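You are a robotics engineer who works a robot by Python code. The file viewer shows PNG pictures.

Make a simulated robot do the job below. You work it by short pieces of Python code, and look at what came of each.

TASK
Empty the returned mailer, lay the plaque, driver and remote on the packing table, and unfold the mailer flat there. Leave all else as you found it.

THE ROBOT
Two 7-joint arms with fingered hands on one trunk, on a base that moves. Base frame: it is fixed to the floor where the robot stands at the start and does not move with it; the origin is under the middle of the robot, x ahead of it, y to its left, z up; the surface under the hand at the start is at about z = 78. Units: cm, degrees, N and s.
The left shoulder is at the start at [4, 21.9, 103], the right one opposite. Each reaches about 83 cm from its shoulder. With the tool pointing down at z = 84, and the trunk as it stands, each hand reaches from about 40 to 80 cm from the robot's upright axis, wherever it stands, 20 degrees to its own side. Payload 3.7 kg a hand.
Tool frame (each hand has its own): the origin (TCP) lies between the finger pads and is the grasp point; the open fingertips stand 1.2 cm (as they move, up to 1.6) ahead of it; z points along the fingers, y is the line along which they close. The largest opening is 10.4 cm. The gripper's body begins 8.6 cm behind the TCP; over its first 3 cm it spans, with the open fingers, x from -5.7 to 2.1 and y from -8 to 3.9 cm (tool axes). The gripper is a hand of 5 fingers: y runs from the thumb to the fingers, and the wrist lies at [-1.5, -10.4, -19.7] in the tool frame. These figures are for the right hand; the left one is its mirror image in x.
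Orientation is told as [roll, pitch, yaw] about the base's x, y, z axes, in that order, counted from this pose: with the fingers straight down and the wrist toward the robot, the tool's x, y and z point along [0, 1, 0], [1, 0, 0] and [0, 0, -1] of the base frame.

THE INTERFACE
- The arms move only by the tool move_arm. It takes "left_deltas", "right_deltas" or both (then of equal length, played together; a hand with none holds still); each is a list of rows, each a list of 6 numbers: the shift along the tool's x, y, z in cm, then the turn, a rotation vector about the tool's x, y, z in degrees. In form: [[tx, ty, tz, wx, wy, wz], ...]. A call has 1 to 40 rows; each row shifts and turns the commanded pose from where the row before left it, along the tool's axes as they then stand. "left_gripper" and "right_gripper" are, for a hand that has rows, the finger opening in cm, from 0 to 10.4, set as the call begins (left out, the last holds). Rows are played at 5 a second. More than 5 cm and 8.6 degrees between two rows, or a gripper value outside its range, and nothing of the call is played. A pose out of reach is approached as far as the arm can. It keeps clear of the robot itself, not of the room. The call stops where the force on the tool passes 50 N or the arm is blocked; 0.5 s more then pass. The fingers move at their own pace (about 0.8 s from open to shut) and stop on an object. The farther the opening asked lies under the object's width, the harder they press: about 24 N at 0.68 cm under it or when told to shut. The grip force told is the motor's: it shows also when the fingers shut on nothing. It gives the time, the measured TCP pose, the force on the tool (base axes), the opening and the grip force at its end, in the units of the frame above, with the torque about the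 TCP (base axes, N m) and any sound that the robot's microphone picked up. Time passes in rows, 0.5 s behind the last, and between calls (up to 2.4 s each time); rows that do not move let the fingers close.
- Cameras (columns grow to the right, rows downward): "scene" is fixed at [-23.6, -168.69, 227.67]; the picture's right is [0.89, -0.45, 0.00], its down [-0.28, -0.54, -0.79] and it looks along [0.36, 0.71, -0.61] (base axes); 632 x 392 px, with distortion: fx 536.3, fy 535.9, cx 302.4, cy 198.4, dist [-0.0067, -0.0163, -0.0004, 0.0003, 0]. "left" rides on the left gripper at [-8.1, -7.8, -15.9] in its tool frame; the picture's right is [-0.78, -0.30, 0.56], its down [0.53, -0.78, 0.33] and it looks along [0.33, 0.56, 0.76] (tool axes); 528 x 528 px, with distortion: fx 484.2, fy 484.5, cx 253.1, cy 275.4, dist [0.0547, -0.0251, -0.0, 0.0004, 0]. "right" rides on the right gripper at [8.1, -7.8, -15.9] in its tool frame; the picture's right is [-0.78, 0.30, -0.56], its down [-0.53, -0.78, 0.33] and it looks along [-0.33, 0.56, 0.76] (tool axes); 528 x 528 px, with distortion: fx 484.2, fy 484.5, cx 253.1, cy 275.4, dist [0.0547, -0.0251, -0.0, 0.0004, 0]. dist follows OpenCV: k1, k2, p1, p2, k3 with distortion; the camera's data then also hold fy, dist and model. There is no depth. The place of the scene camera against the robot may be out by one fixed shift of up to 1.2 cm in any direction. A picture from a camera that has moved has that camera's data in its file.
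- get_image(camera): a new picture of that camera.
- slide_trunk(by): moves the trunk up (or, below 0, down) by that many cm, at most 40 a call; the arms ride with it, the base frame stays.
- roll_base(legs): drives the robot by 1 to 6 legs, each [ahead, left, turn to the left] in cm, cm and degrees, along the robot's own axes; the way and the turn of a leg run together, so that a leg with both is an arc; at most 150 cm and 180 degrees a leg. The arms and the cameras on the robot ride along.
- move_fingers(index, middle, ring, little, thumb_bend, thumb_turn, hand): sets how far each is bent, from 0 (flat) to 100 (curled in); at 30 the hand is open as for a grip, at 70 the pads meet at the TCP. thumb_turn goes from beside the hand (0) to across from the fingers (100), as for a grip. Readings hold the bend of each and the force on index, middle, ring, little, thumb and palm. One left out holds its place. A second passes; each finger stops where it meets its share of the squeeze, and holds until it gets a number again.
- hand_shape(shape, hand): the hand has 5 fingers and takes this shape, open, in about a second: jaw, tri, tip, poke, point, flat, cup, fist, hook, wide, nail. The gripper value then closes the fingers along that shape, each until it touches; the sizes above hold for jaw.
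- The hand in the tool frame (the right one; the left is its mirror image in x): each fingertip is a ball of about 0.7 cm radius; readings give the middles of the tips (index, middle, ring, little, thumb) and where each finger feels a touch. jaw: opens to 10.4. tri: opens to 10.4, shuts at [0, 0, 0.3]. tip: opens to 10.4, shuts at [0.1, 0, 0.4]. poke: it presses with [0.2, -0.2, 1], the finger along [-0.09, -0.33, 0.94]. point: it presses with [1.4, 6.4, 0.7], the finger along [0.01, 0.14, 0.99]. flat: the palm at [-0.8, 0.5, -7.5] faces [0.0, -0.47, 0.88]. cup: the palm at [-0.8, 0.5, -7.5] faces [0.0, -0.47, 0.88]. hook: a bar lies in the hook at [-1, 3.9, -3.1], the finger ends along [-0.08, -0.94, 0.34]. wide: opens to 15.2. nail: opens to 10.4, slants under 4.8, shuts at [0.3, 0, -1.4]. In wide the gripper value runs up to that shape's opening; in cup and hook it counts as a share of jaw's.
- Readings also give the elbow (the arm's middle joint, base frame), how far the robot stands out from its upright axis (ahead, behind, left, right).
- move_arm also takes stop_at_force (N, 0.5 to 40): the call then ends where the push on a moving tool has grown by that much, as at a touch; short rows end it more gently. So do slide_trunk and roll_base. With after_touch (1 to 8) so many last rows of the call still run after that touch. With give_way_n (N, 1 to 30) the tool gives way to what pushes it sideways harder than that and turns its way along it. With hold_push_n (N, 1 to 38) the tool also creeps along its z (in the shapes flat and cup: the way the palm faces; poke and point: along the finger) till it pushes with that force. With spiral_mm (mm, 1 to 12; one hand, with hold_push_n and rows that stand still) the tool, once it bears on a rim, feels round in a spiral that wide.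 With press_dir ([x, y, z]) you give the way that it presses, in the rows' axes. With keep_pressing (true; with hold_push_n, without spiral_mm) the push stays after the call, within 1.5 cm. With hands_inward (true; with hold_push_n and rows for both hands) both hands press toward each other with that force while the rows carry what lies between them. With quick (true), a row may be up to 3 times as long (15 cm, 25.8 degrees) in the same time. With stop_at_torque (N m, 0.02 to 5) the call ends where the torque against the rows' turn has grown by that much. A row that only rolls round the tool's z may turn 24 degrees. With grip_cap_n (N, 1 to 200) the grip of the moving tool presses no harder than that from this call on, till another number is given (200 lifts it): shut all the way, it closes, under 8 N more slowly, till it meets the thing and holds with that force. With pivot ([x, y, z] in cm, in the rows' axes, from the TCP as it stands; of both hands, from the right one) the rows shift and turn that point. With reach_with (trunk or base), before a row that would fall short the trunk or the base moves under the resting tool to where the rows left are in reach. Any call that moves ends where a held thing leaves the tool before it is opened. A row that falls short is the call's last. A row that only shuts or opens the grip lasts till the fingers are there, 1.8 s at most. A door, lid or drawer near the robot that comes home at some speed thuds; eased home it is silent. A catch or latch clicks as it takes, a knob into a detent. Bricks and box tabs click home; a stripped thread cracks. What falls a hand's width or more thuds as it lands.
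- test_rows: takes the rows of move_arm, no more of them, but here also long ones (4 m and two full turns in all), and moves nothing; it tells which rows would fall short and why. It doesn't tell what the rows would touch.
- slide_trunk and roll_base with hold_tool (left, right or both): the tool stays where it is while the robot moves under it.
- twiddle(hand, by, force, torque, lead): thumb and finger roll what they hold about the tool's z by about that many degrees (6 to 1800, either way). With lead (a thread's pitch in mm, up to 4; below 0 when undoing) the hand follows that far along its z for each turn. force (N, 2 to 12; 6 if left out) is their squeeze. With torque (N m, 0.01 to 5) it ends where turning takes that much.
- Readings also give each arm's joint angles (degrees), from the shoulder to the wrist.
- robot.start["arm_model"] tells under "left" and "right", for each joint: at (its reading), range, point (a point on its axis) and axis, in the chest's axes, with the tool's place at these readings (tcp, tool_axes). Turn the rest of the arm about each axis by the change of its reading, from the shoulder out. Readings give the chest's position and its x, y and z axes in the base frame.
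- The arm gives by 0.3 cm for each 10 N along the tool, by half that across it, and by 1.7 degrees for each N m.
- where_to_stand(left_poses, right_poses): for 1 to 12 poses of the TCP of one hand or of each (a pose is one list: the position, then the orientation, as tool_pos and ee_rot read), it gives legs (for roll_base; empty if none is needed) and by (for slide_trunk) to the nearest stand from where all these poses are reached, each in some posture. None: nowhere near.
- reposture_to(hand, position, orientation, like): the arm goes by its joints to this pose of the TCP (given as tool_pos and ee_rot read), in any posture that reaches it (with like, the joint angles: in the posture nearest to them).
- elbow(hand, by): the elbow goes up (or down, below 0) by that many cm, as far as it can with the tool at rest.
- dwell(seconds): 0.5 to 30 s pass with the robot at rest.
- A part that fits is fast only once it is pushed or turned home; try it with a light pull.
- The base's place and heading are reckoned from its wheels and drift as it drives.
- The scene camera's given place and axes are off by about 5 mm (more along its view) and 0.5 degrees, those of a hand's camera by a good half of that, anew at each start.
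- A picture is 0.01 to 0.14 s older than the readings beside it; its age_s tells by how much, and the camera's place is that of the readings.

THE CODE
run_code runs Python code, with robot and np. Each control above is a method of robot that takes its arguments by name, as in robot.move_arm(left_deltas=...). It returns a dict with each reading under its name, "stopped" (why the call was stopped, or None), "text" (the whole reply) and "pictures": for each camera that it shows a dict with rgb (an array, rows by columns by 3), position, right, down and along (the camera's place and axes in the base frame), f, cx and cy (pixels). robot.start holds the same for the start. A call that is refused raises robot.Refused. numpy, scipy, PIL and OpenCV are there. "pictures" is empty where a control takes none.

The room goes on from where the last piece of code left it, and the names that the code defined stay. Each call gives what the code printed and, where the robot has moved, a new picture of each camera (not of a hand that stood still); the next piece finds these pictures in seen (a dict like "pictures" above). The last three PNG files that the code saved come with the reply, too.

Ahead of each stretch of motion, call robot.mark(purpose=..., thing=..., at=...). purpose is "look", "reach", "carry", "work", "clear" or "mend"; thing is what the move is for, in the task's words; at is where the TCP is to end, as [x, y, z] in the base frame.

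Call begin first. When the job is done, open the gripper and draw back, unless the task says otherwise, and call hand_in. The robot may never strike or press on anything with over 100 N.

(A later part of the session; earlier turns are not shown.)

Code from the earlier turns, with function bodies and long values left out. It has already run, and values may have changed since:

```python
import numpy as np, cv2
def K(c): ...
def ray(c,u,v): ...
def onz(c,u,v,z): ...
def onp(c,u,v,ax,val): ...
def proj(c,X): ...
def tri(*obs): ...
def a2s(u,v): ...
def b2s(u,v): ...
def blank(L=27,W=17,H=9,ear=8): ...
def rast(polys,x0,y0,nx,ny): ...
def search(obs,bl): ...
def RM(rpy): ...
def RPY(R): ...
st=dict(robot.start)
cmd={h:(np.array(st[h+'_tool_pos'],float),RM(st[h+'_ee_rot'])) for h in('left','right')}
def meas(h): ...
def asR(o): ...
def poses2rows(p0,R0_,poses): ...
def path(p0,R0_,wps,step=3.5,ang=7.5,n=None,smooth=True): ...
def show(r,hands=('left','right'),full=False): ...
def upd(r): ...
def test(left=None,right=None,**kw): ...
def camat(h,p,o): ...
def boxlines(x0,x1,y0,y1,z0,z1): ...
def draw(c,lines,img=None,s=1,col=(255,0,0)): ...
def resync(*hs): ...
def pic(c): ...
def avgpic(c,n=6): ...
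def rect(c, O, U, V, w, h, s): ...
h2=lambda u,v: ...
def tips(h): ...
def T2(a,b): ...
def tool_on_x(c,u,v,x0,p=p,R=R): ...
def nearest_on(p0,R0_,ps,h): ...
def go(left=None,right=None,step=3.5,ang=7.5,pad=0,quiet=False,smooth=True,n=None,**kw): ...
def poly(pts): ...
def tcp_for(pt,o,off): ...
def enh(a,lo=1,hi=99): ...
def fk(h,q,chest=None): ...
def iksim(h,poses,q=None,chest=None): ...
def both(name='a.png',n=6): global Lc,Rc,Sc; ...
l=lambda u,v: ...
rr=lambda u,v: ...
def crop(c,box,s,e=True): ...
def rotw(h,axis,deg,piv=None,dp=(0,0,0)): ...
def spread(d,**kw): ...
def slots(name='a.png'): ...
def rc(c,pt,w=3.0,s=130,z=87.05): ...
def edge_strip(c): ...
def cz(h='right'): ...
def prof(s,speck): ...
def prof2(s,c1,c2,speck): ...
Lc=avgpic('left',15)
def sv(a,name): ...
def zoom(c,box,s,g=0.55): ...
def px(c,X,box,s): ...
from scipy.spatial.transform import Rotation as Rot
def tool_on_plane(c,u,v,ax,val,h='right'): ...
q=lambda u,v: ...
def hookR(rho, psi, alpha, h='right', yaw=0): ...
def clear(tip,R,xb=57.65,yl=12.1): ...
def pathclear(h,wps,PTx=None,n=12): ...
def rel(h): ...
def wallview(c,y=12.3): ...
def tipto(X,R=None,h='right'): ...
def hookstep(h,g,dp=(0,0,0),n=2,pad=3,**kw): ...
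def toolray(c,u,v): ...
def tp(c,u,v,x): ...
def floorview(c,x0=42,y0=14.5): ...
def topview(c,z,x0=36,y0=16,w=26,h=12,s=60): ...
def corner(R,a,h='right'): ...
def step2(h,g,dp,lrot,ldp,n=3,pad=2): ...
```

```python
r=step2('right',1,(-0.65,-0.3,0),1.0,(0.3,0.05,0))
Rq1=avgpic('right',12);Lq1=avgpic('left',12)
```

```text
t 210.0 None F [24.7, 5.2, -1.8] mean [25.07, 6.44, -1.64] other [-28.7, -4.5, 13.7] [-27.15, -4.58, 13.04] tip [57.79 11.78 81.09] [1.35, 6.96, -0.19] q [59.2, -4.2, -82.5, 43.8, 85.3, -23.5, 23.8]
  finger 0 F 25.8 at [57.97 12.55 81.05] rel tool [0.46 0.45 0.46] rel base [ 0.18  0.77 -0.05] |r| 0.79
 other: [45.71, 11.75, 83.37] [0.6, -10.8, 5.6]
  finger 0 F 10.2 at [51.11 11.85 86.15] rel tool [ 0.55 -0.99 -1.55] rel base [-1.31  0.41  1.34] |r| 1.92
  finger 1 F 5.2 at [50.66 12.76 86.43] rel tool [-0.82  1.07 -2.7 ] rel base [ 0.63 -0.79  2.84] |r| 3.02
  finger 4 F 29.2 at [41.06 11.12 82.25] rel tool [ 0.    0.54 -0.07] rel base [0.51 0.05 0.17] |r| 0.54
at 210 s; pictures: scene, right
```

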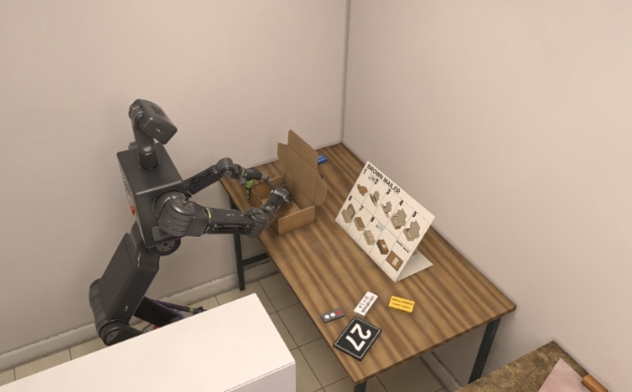

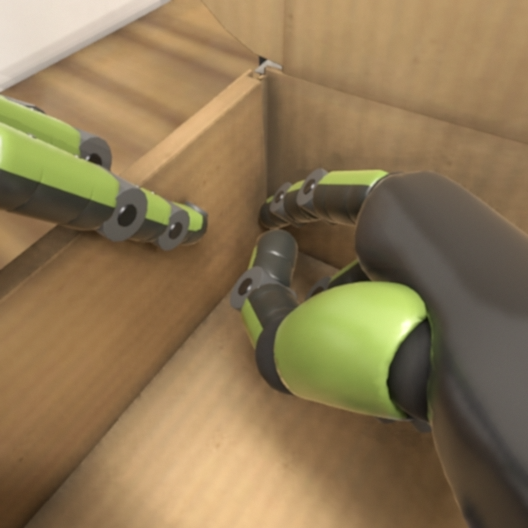

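```python
r=step2('right',0.5,(-0.5,-0.4,-0.05),1.5,(0.2,0.1,0))
Rq2=avgpic('right',12);Lq2=avgpic('left',12)
```

```text
t 211.3 None F [27.6, 9.0, -5.2] mean [28.57, 9.43, -5.22] other [-27.3, -7.7, 12.0] [-27.9, -7.79, 10.17] tip [57.62 11.58 81.22] [1.41, 7.29, -0.55] q [59.4, -3.0, -83.1, 45.9, 84.4, -24.5, 25.8]
  finger 0 F 29.5 at [58.01 12.37 81.38] rel tool [0.55 0.66 0.26] rel base [0.39 0.8  0.16] |r| 0.9
 other: [45.91, 11.71, 83.24] [0.6, -11.5, 6.2]
  finger 0 F 13.0 at [51.57 11.85 86.22] rel tool [ 0.58 -0.49 -1.7 ] rel base [-0.88  0.47  1.57] |r| 1.86
  finger 1 F 3.9 at [50.74 12.82 86.33] rel tool [-0.59  1.26 -2.67] rel base [ 0.77 -0.54  2.86] |r| 3.01
  finger 4 F 22.2 at [41.16 10.9  85.06] rel tool [-0.11  1.31 -2.88] rel base [ 0.72 -0.06  3.08] |r| 3.17
at 211 s; pictures: scene, right
```

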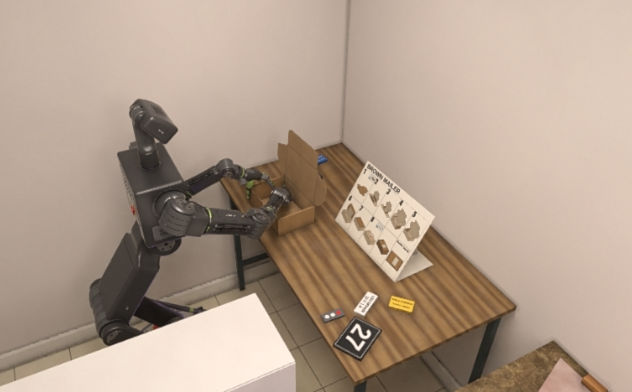

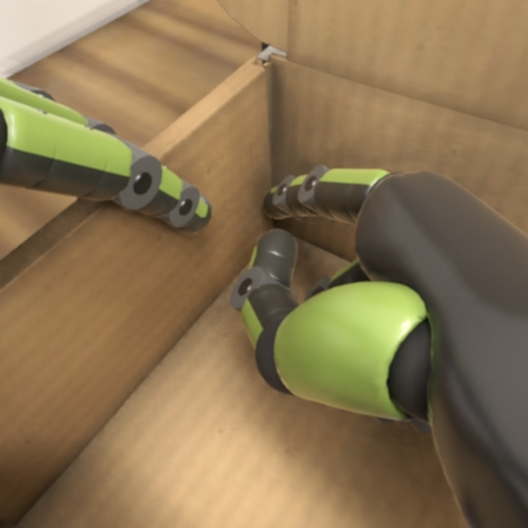

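```python
sv(np.hstack([zoom(Lq2,(160,120,400,420),4,0.8),zoom(Rq2,(160,20,400,320),4,0.8)]),'a.png')
def floorview2(c,x0=44,y0=14.5): return np.asarray(rect(c,np.array([x0,y0,78.25]),np.array([1,0,0]),np.array([0,-1,0]),16,4,100))
sv(np.vstack([floorview2(c) for c in(Lc,Lq1,Lq2)]),'b.png')
print(meas('right')[1].round(2))
```

```text
[[-0.3   0.93 -0.23]
 [ 0.71  0.38  0.59]
 [ 0.64  0.01 -0.77]]
at 211 s; pictures: a.png, b.png
```

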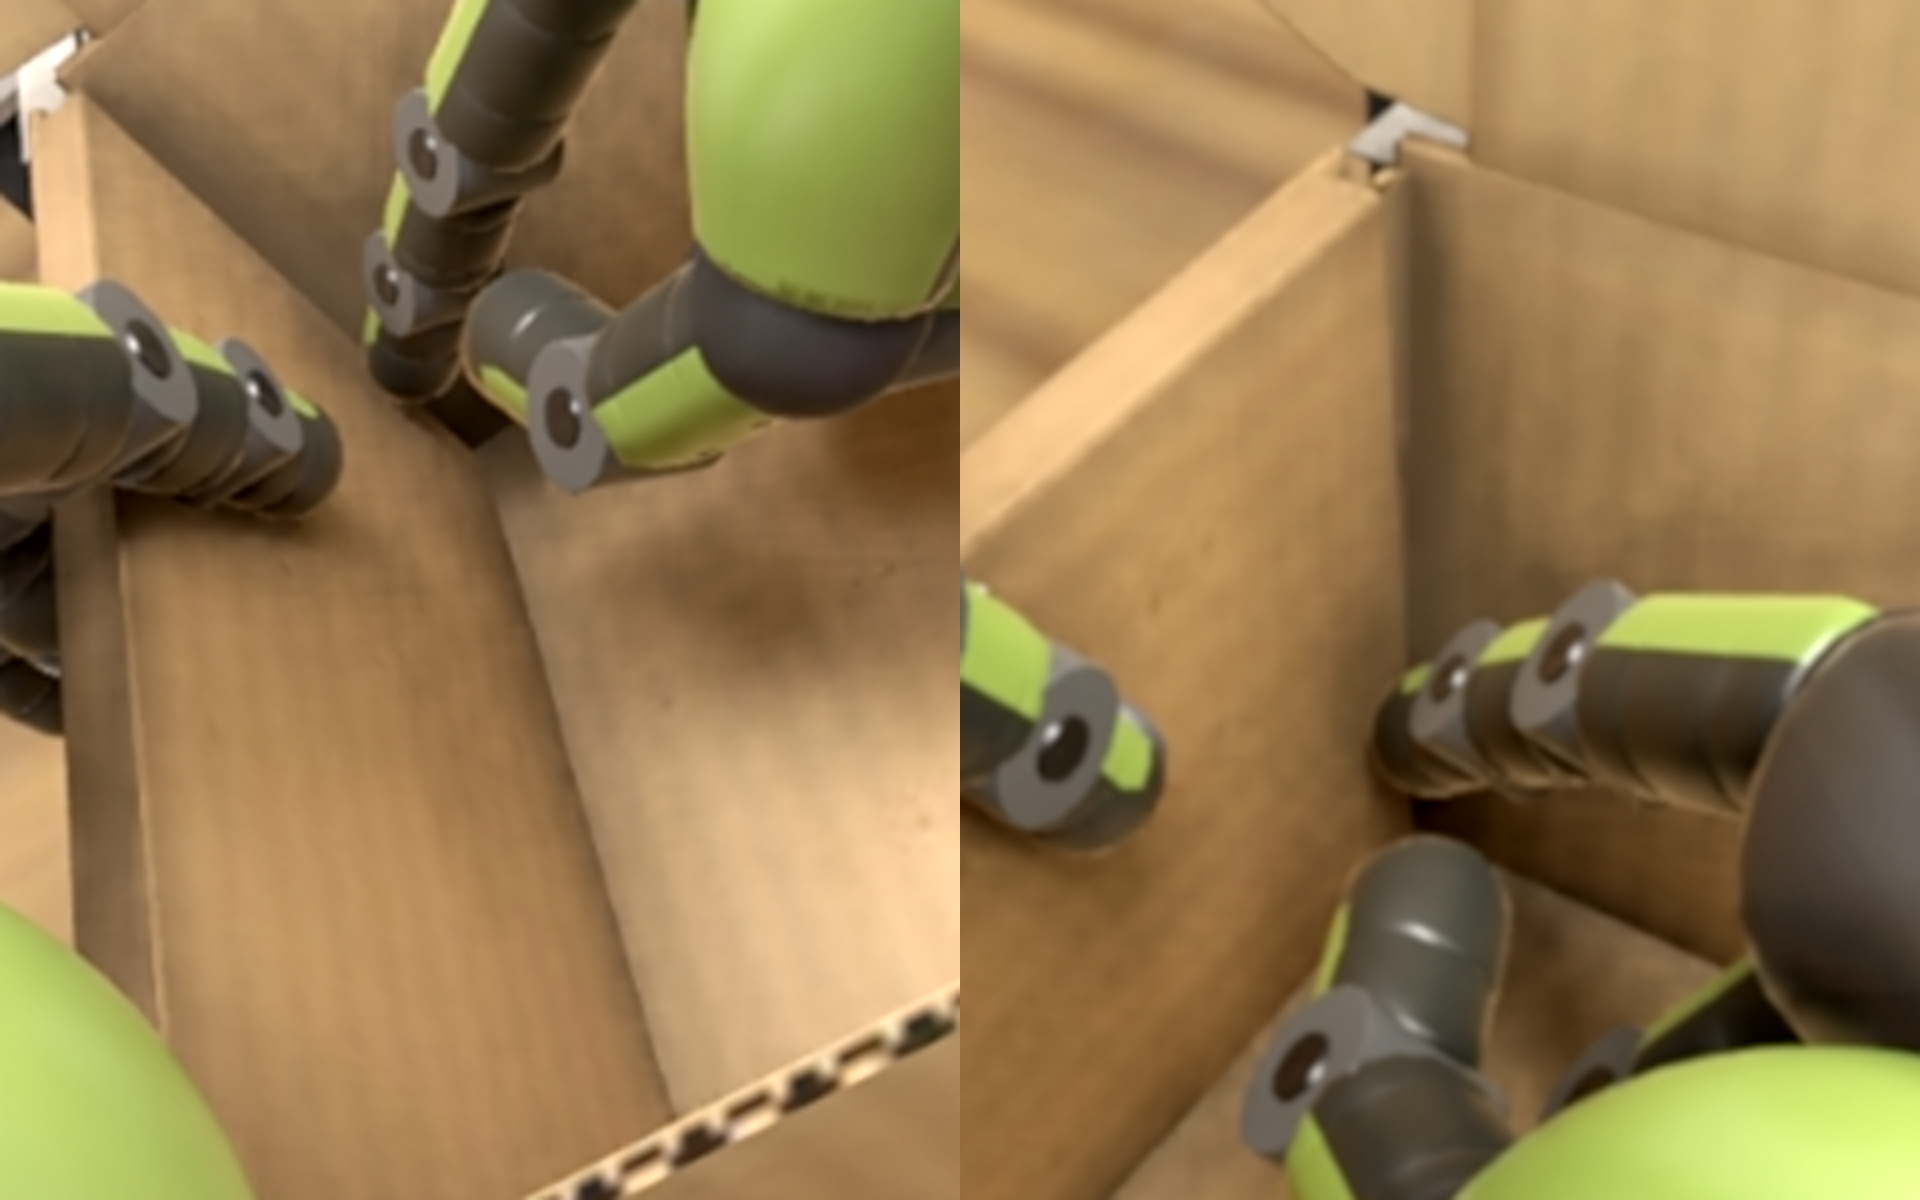

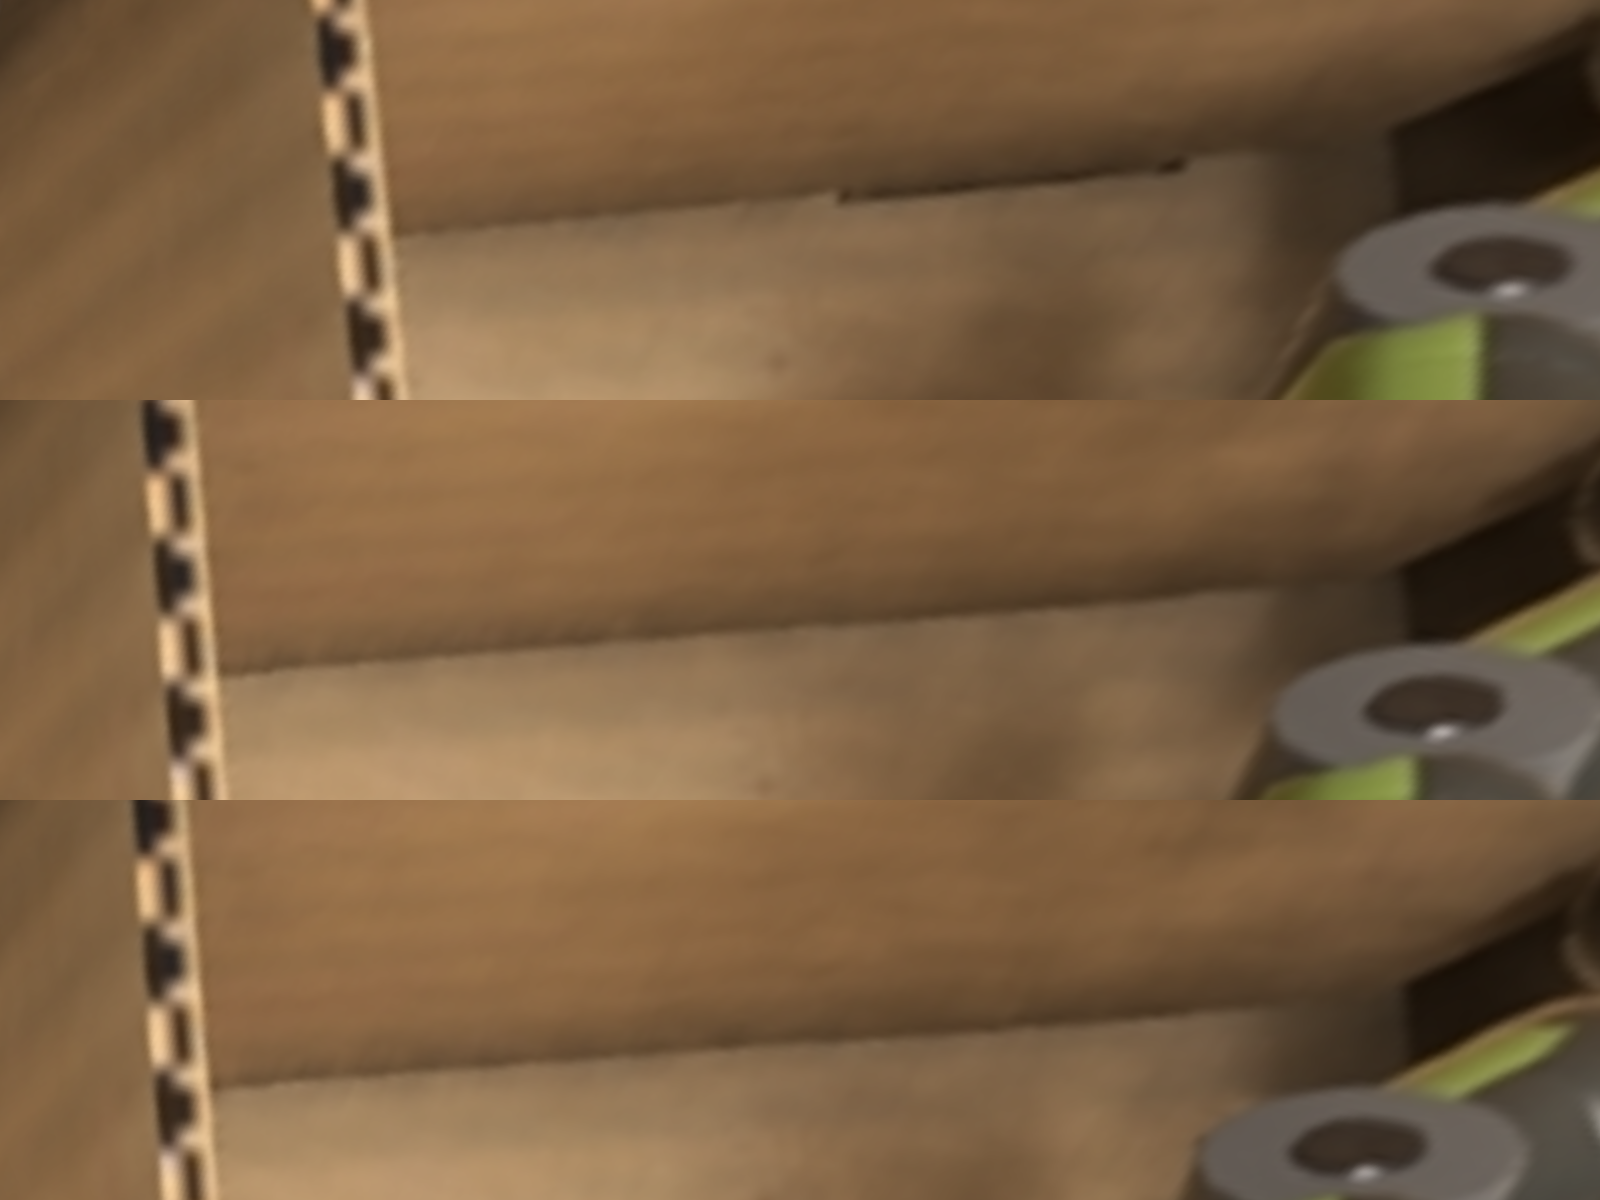

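```python
def aboutnail(h,yaw,dp):
    p0,R0_=cmd[h];sx=1 if h=='right' else -1
    piv=p0+R0_@(np.array(st[h+'_fingertips'][0])+[0.44*sx,0.62,0.45])
    return rotw(h,[0,0,1],yaw,piv,dp)
w=aboutnail('right',7,(0,-0.08,-0.22))
test(right=[w])
def report(r,h):
    o='left' if h=='right' else 'right'
    print('t',r['t'],r['stopped'],'F',r[h+'_force'],'mean',r.get(h+'_mean force'),'other',r[o+'_force'],r.get(o+'_mean force'),'tip',tips(h)[0].round(2),r[h+'_fingertips'][0],'q',r[h+'_joint angles'])
    rel(h);print(' other:',r[o+'_tool_pos'],r[o+'_ee_rot']);rel(o)
    known=('t:','left_','right_','trunk travel','robot x','stands out','chest ','left joints','right joints')
    ex=[l for l in r['text'].split('\n') if not l.startswith(known)]
    if ex: print('  TEXT',ex)
r=go(right=[w],n=5,pad=2,quiet=True);report(r,'right')
```

```text
1 rows: every row is in reach
right fingertips at the last pose, as now bent (base frame): [[56.4, 11.9, 80.7], [52.2, 3.3, 83.2], [52.7, 1.8, 82.5], [53.3, 0.8, 82.1], [53.3, 8.7, 82.6]]
t 212.8 None F [25.3, 10.5, -2.7] mean [25.24, 8.84, -2.61] other [-27.3, -8.7, 9.5] [-26.5, -8.61, 9.75] tip [57.61 11.58 81.06] [1.5, 7.31, -0.46] q [59.8, -5.9, -79.5, 36.0, 103.5, -30.2, -0.8]
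  finger 0 F 26.1 at [57.93 12.43 81.12] rel tool [0.48 0.69 0.35] rel base [0.32 0.85 0.05] |r| 0.91
 other: [45.9, 11.71, 83.23] [0.7, -11.5, 6.2]
  finger 0 F 13.0 at [52.41 11.92 84.64] rel tool [0.54 0.03 0.01] rel base [-0.03  0.54  0.  ] |r| 0.54
  finger 1 F 3.9 at [50.64 12.73 86.46] rel tool [-0.66  1.19 -2.83] rel base [ 0.68 -0.63  3.  ] |r| 3.14
  finger 4 F 21.6 at [41.09 10.89 85.07] rel tool [-0.2   1.23 -2.98] rel base [ 0.63 -0.17  3.16] |r| 3.23
at 213 s; pictures: scene, right
```

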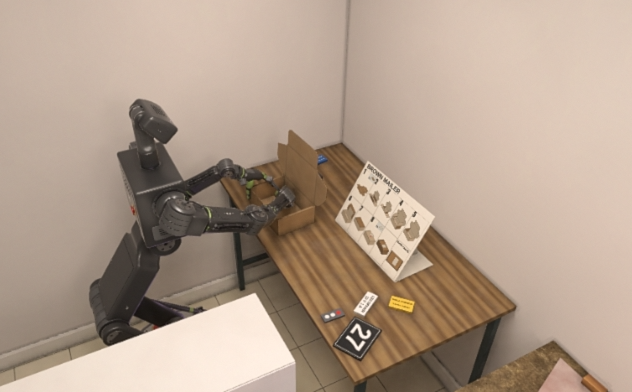

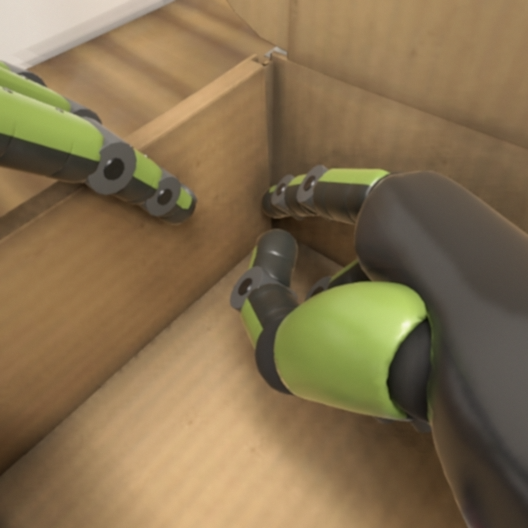

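```python
r=robot.move_fingers(hand='left',index=13);upd(r);report(r,'right');print(tips('left').round(2),r['left_bend'])
Rq3=avgpic('right',12);Lq3=avgpic('left',12)
sv(np.hstack([zoom(Lq3,(160,120,400,420),4,0.8),zoom(Rq3,(100,20,340,320),4,0.8)]),'a.png')
```

```text
t 213.7 None F [25.7, 5.5, -1.5] mean [24.87, 6.9, -2.01] other [-26.0, -5.3, 10.4] [-25.99, -6.14, 9.64] tip [57.81 11.28 81.03] [1.41, 7.22, -0.4] q [59.8, -6.2, -78.8, 35.0, 104.1, -30.8, -2.1]
  finger 0 F 25.4 at [58.06 12.21 81.16] rel tool [0.61 0.66 0.36] rel base [0.24 0.93 0.12] |r| 0.97
 other: [45.97, 11.86, 83.14] [0.7, -10.6, 6.5]
  finger 0 F 6.9 at [52.69 11.88 86.82] rel tool [ 0.62 -0.49 -1.59] rel base [-0.84  0.51  1.48] |r| 1.78
  finger 1 F 0.8 at [50.79 12.59 86.61] rel tool [-0.96  1.32 -3.03] rel base [ 0.85 -0.91  3.21] |r| 3.44
  finger 4 F 23.8 at [41.18 11.01 85.25] rel tool [-0.07  1.26 -3.19] rel base [ 0.66 -0.03  3.37] |r| 3.43
[[53.53 11.37 85.34]
 [49.94 13.5  83.4 ]
 [51.43 15.29 84.29]
 [50.68 16.7  86.13]
 [40.52 11.04 81.88]] [18.0, 43.0, 30.0, 30.0, 39.0, 97.0]
at 214 s; pictures: scene, left, a.png
```

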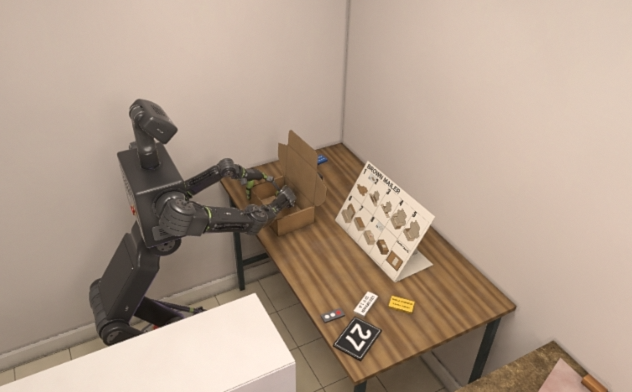

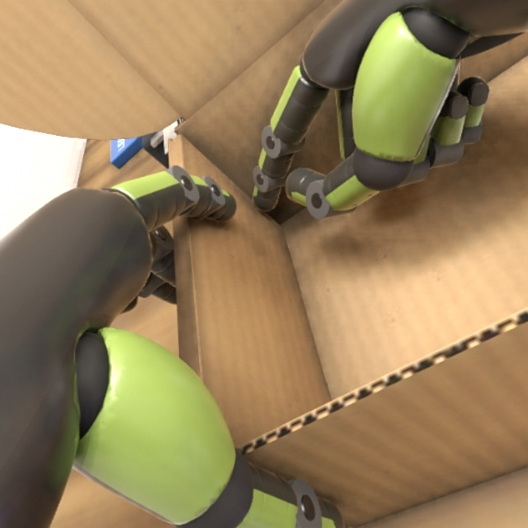

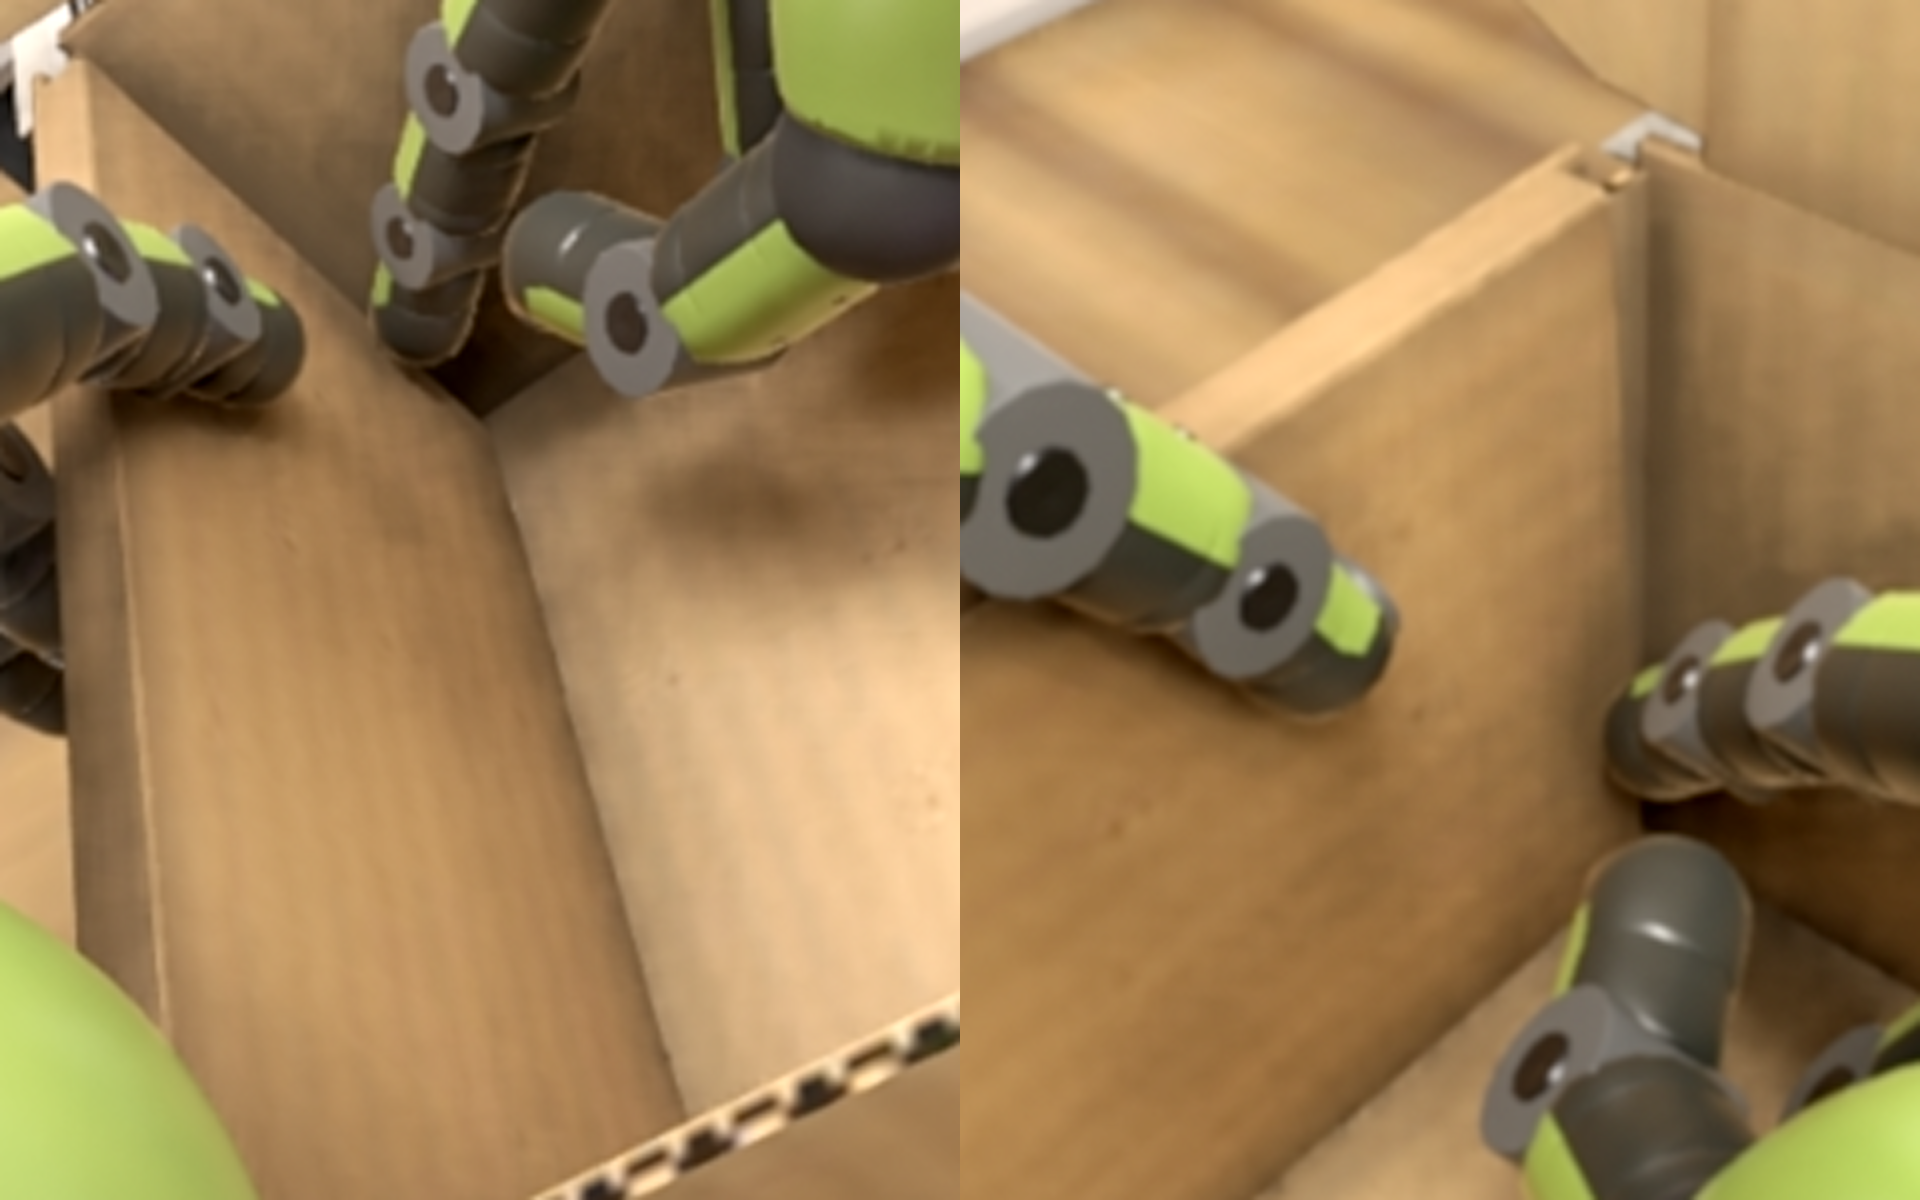

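```python
def lmove(h,yaw,roll,dp,piv):
    p,R=cmd[h];Q=Rot.from_euler('xz',[roll,yaw],degrees=True).as_matrix();piv=np.array(piv,float)
    return (piv+Q@(p-piv)+np.array(dp,float),Q@R)
wl_=lmove('left',2.0,-4,(0.05,0.2,0),(46,11.9,86.8))
wr_=(cmd['right'][0]+[-0.12,-0.25,-0.08],cmd['right'][1])
r=go(left=[wl_],right=[wr_],n=4,pad=2,quiet=True);report(r,'right')
Rq4=avgpic('right',12);Lq4=avgpic('left',12)
sv(np.hstack([zoom(Lq4,(160,120,400,420),4,0.8),zoom(Rq4,(100,20,340,320),4,0.8)]),'a.png')
```

```text
t 215.0 None F [28.7, 9.8, -2.2] mean [27.82, 9.21, -1.5] other [-26.2, -5.5, 7.7] [-27.57, -6.33, 8.94] tip [57.61 11.5  81.11] [1.59, 7.38, -0.52] q [59.7, -5.6, -79.2, 36.1, 103.7, -30.6, -1.1]
  finger 0 F 28.8 at [57.87 12.3  81.21] rel tool [0.5  0.61 0.31] rel base [0.26 0.8  0.09] |r| 0.85
 other: [45.93, 11.82, 83.07] [-3.0, -9.9, 9.1]
  finger 0 F 8.4 at [53.63 12.18 86.01] rel tool [ 0.53 -0.22 -0.38] rel base [-0.36  0.5   0.31] |r| 0.69
  finger 4 F 24.1 at [41.09 11.01 85.4 ] rel tool [-0.32  1.15 -3.37] rel base [ 0.57 -0.05  3.53] |r| 3.58
at 215 s; pictures: scene, left, a.png
```

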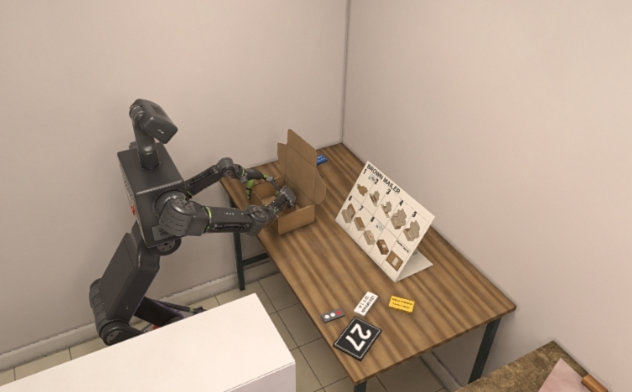

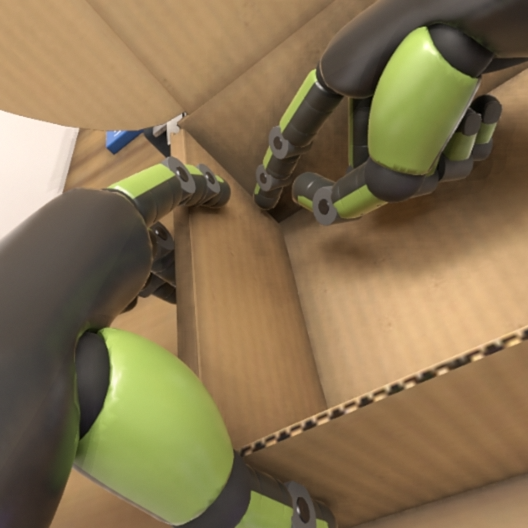

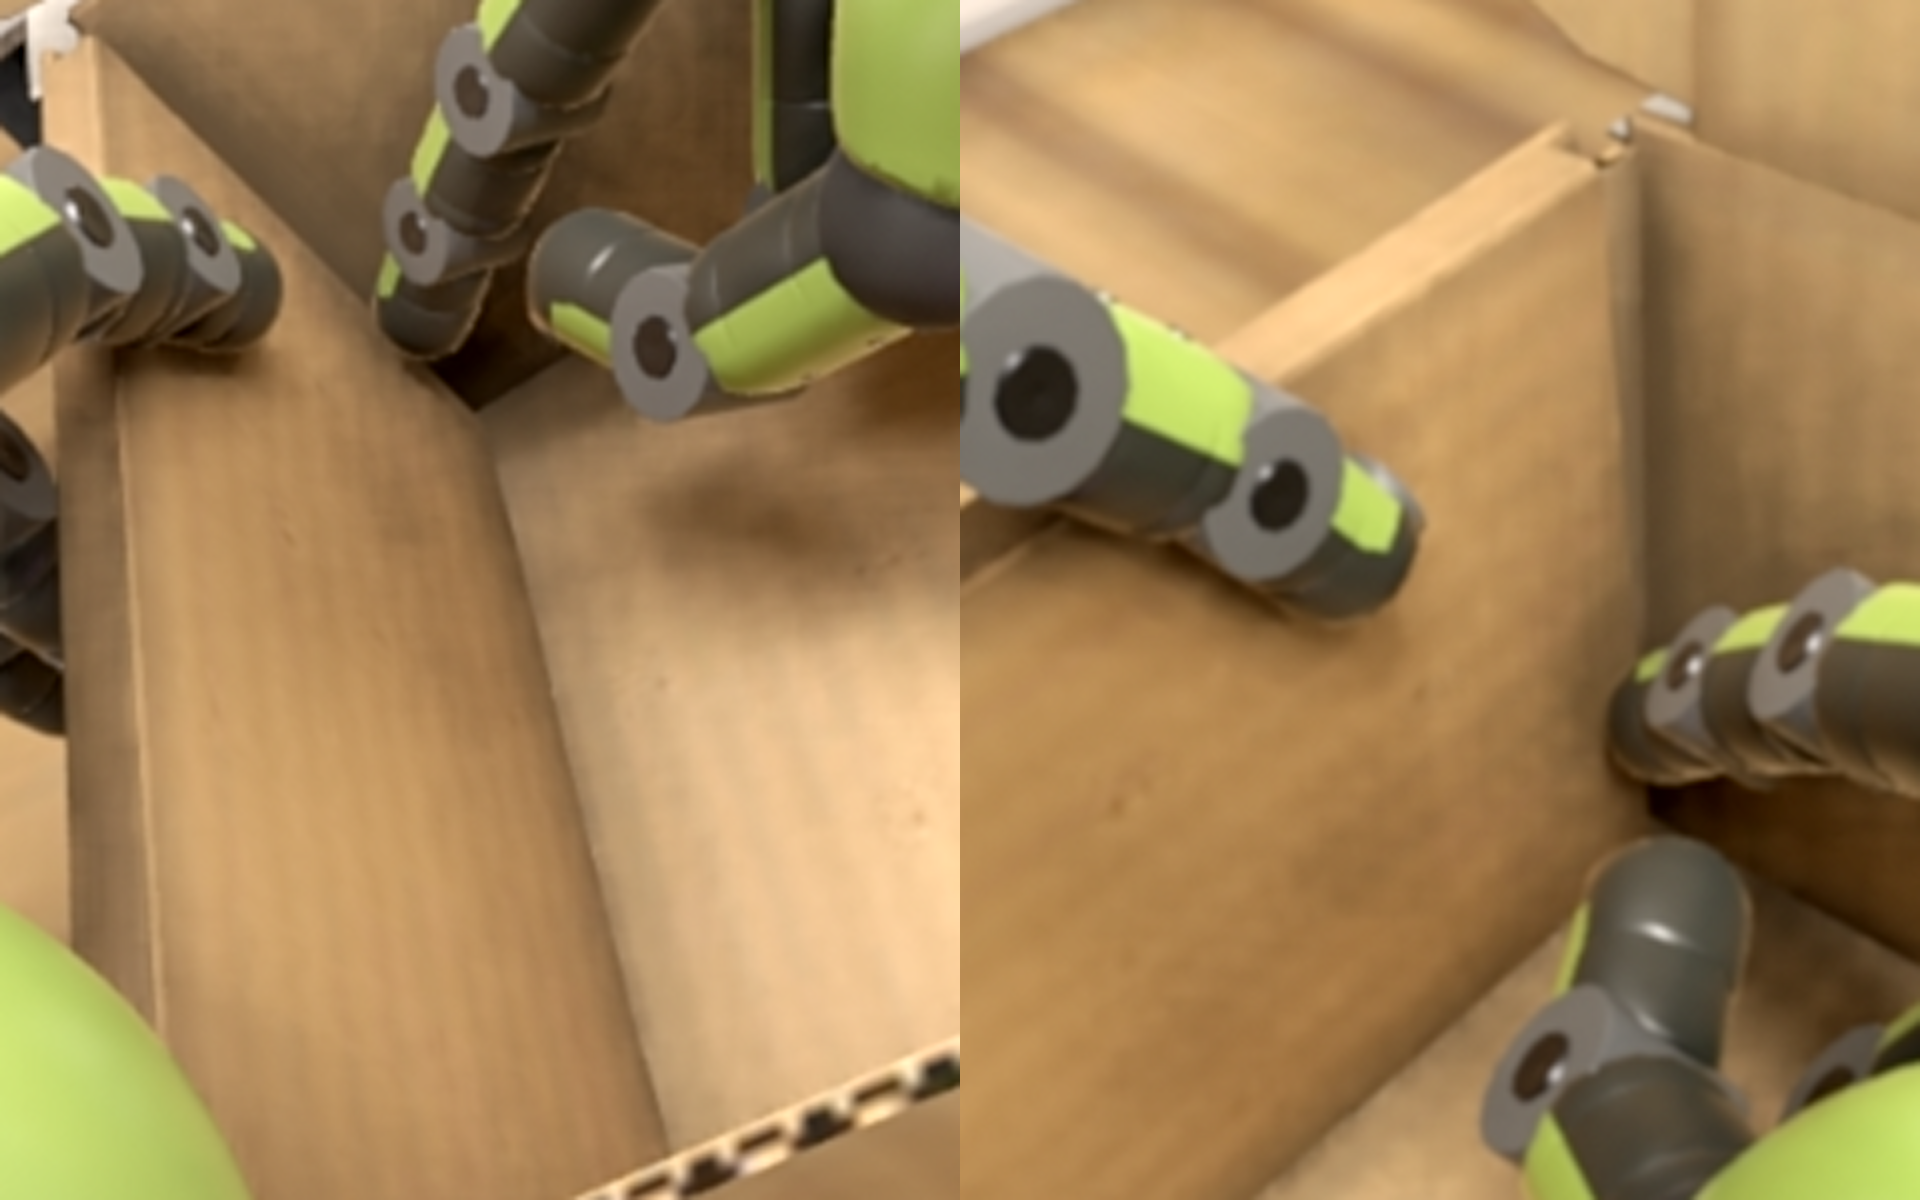

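```python
wl_=lmove('left',1.5,-2,(0.1,0.15,0.1),(46,11.9,86.8))
wr_=(cmd['right'][0]+[-0.15,-0.28,-0.08],cmd['right'][1])
r=go(left=[wl_],right=[wr_],n=3,pad=2,quiet=True);report(r,'right')
Rq5=avgpic('right',12);Lq5=avgpic('left',12)
sv(np.hstack([zoom(Lq5,(160,120,400,420),4,0.8),zoom(Rq5,(100,20,340,320),4,0.8)]),'a.png')
```

```text
t 216.3 None F [30.3, 12.0, -2.0] mean [29.62, 11.55, -2.07] other [-29.9, -10.3, 7.9] [-29.88, -8.5, 7.99] tip [57.69 10.99 81.14] [1.45, 7.49, -0.66] q [59.6, -4.6, -79.8, 37.8, 103.0, -30.1, 0.1]
  finger 0 F 30.4 at [58.02 11.99 81.2 ] rel tool [0.58 0.77 0.42] rel base [0.33 1.   0.06] |r| 1.05
  finger 3 F 0.7 at [55.47  1.58 79.53] rel tool [-1.27  2.    2.66] rel base [ 1.46  1.62 -2.82] |r| 3.56
 other: [46.02, 11.67, 83.08] [-5.2, -9.7, 10.4]
  finger 0 F 10.2 at [53.83 12.14 85.84] rel tool [ 0.61 -0.12 -0.18] rel base [-0.25  0.59  0.1 ] |r| 0.65
  finger 4 F 27.2 at [41.22 10.79 85.52] rel tool [-0.05  1.15 -3.36] rel base [0.51 0.35 3.5 ] |r| 3.55
at 216 s; pictures: scene, a.png
```

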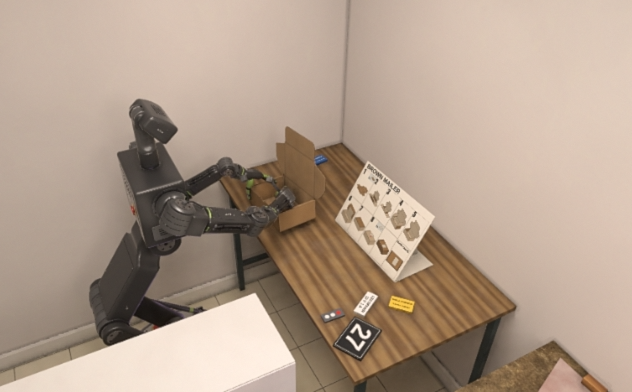

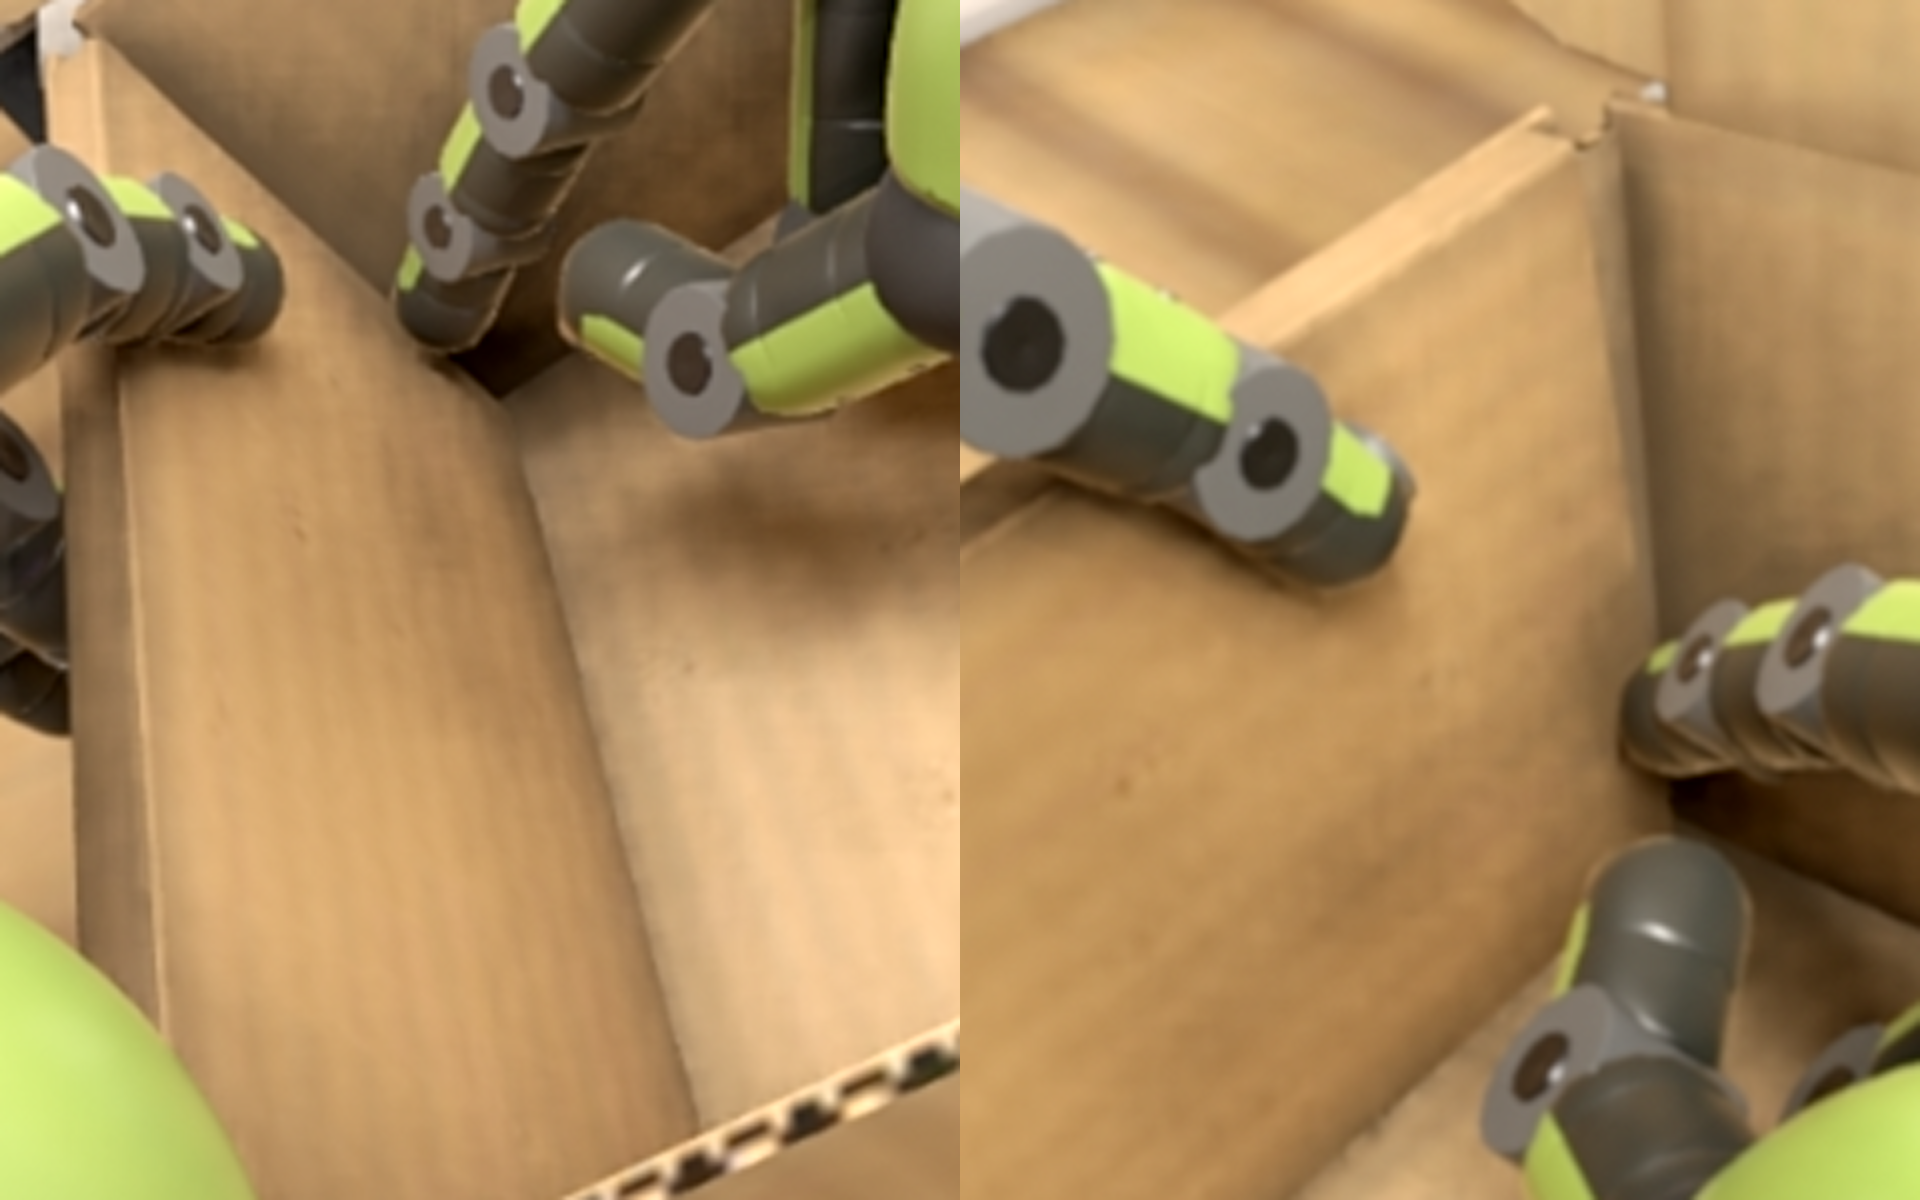

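```python
wl_=lmove('left',1.0,-1,(0.15,0.12,0.0),(46,11.9,86.8))
wr_=(cmd['right'][0]+[-0.15,-0.28,-0.1],cmd['right'][1])
r=go(left=[wl_],right=[wr_],n=3,pad=2,quiet=True);report(r,'right')
Rq6=avgpic('right',12);Lq6=avgpic('left',12)
sv(np.hstack([zoom(Lq6,(160,120,400,420),4,0.8),zoom(Rq6,(100,20,340,320),4,0.8)]),'a.png')
```

```text
t 217.8 None F [29.8, 13.1, -1.8] mean [30.78, 13.33, -1.92] other [-32.5, -9.1, 9.0] [-32.1, -11.0, 8.53] tip [57.73 10.92 81.04] [1.48, 7.64, -0.64] q [59.7, -4.2, -80.0, 38.4, 102.7, -30.4, 0.5]
  finger 0 F 30.8 at [58.1  11.78 81.22] rel tool [0.55 0.75 0.24] rel base [0.38 0.87 0.18] |r| 0.96
  finger 3 F 1.8 at [55.37  1.59 79.49] rel tool [-1.11  2.06  2.79] rel base [ 1.39  1.82 -2.83] |r| 3.64
 other: [46.1, 11.65, 83.19] [-6.0, -10.5, 11.5]
  finger 0 F 12.7 at [53.85 11.88 85.94] rel tool [ 0.4  -0.06 -0.12] rel base [-0.15  0.39  0.07] |r| 0.42
  finger 4 F 33.6 at [41.3 10.7 85.6] rel tool [-0.22  1.29 -3.48] rel base [0.59 0.27 3.66] |r| 3.72
at 218 s; pictures: scene, right, a.png
```

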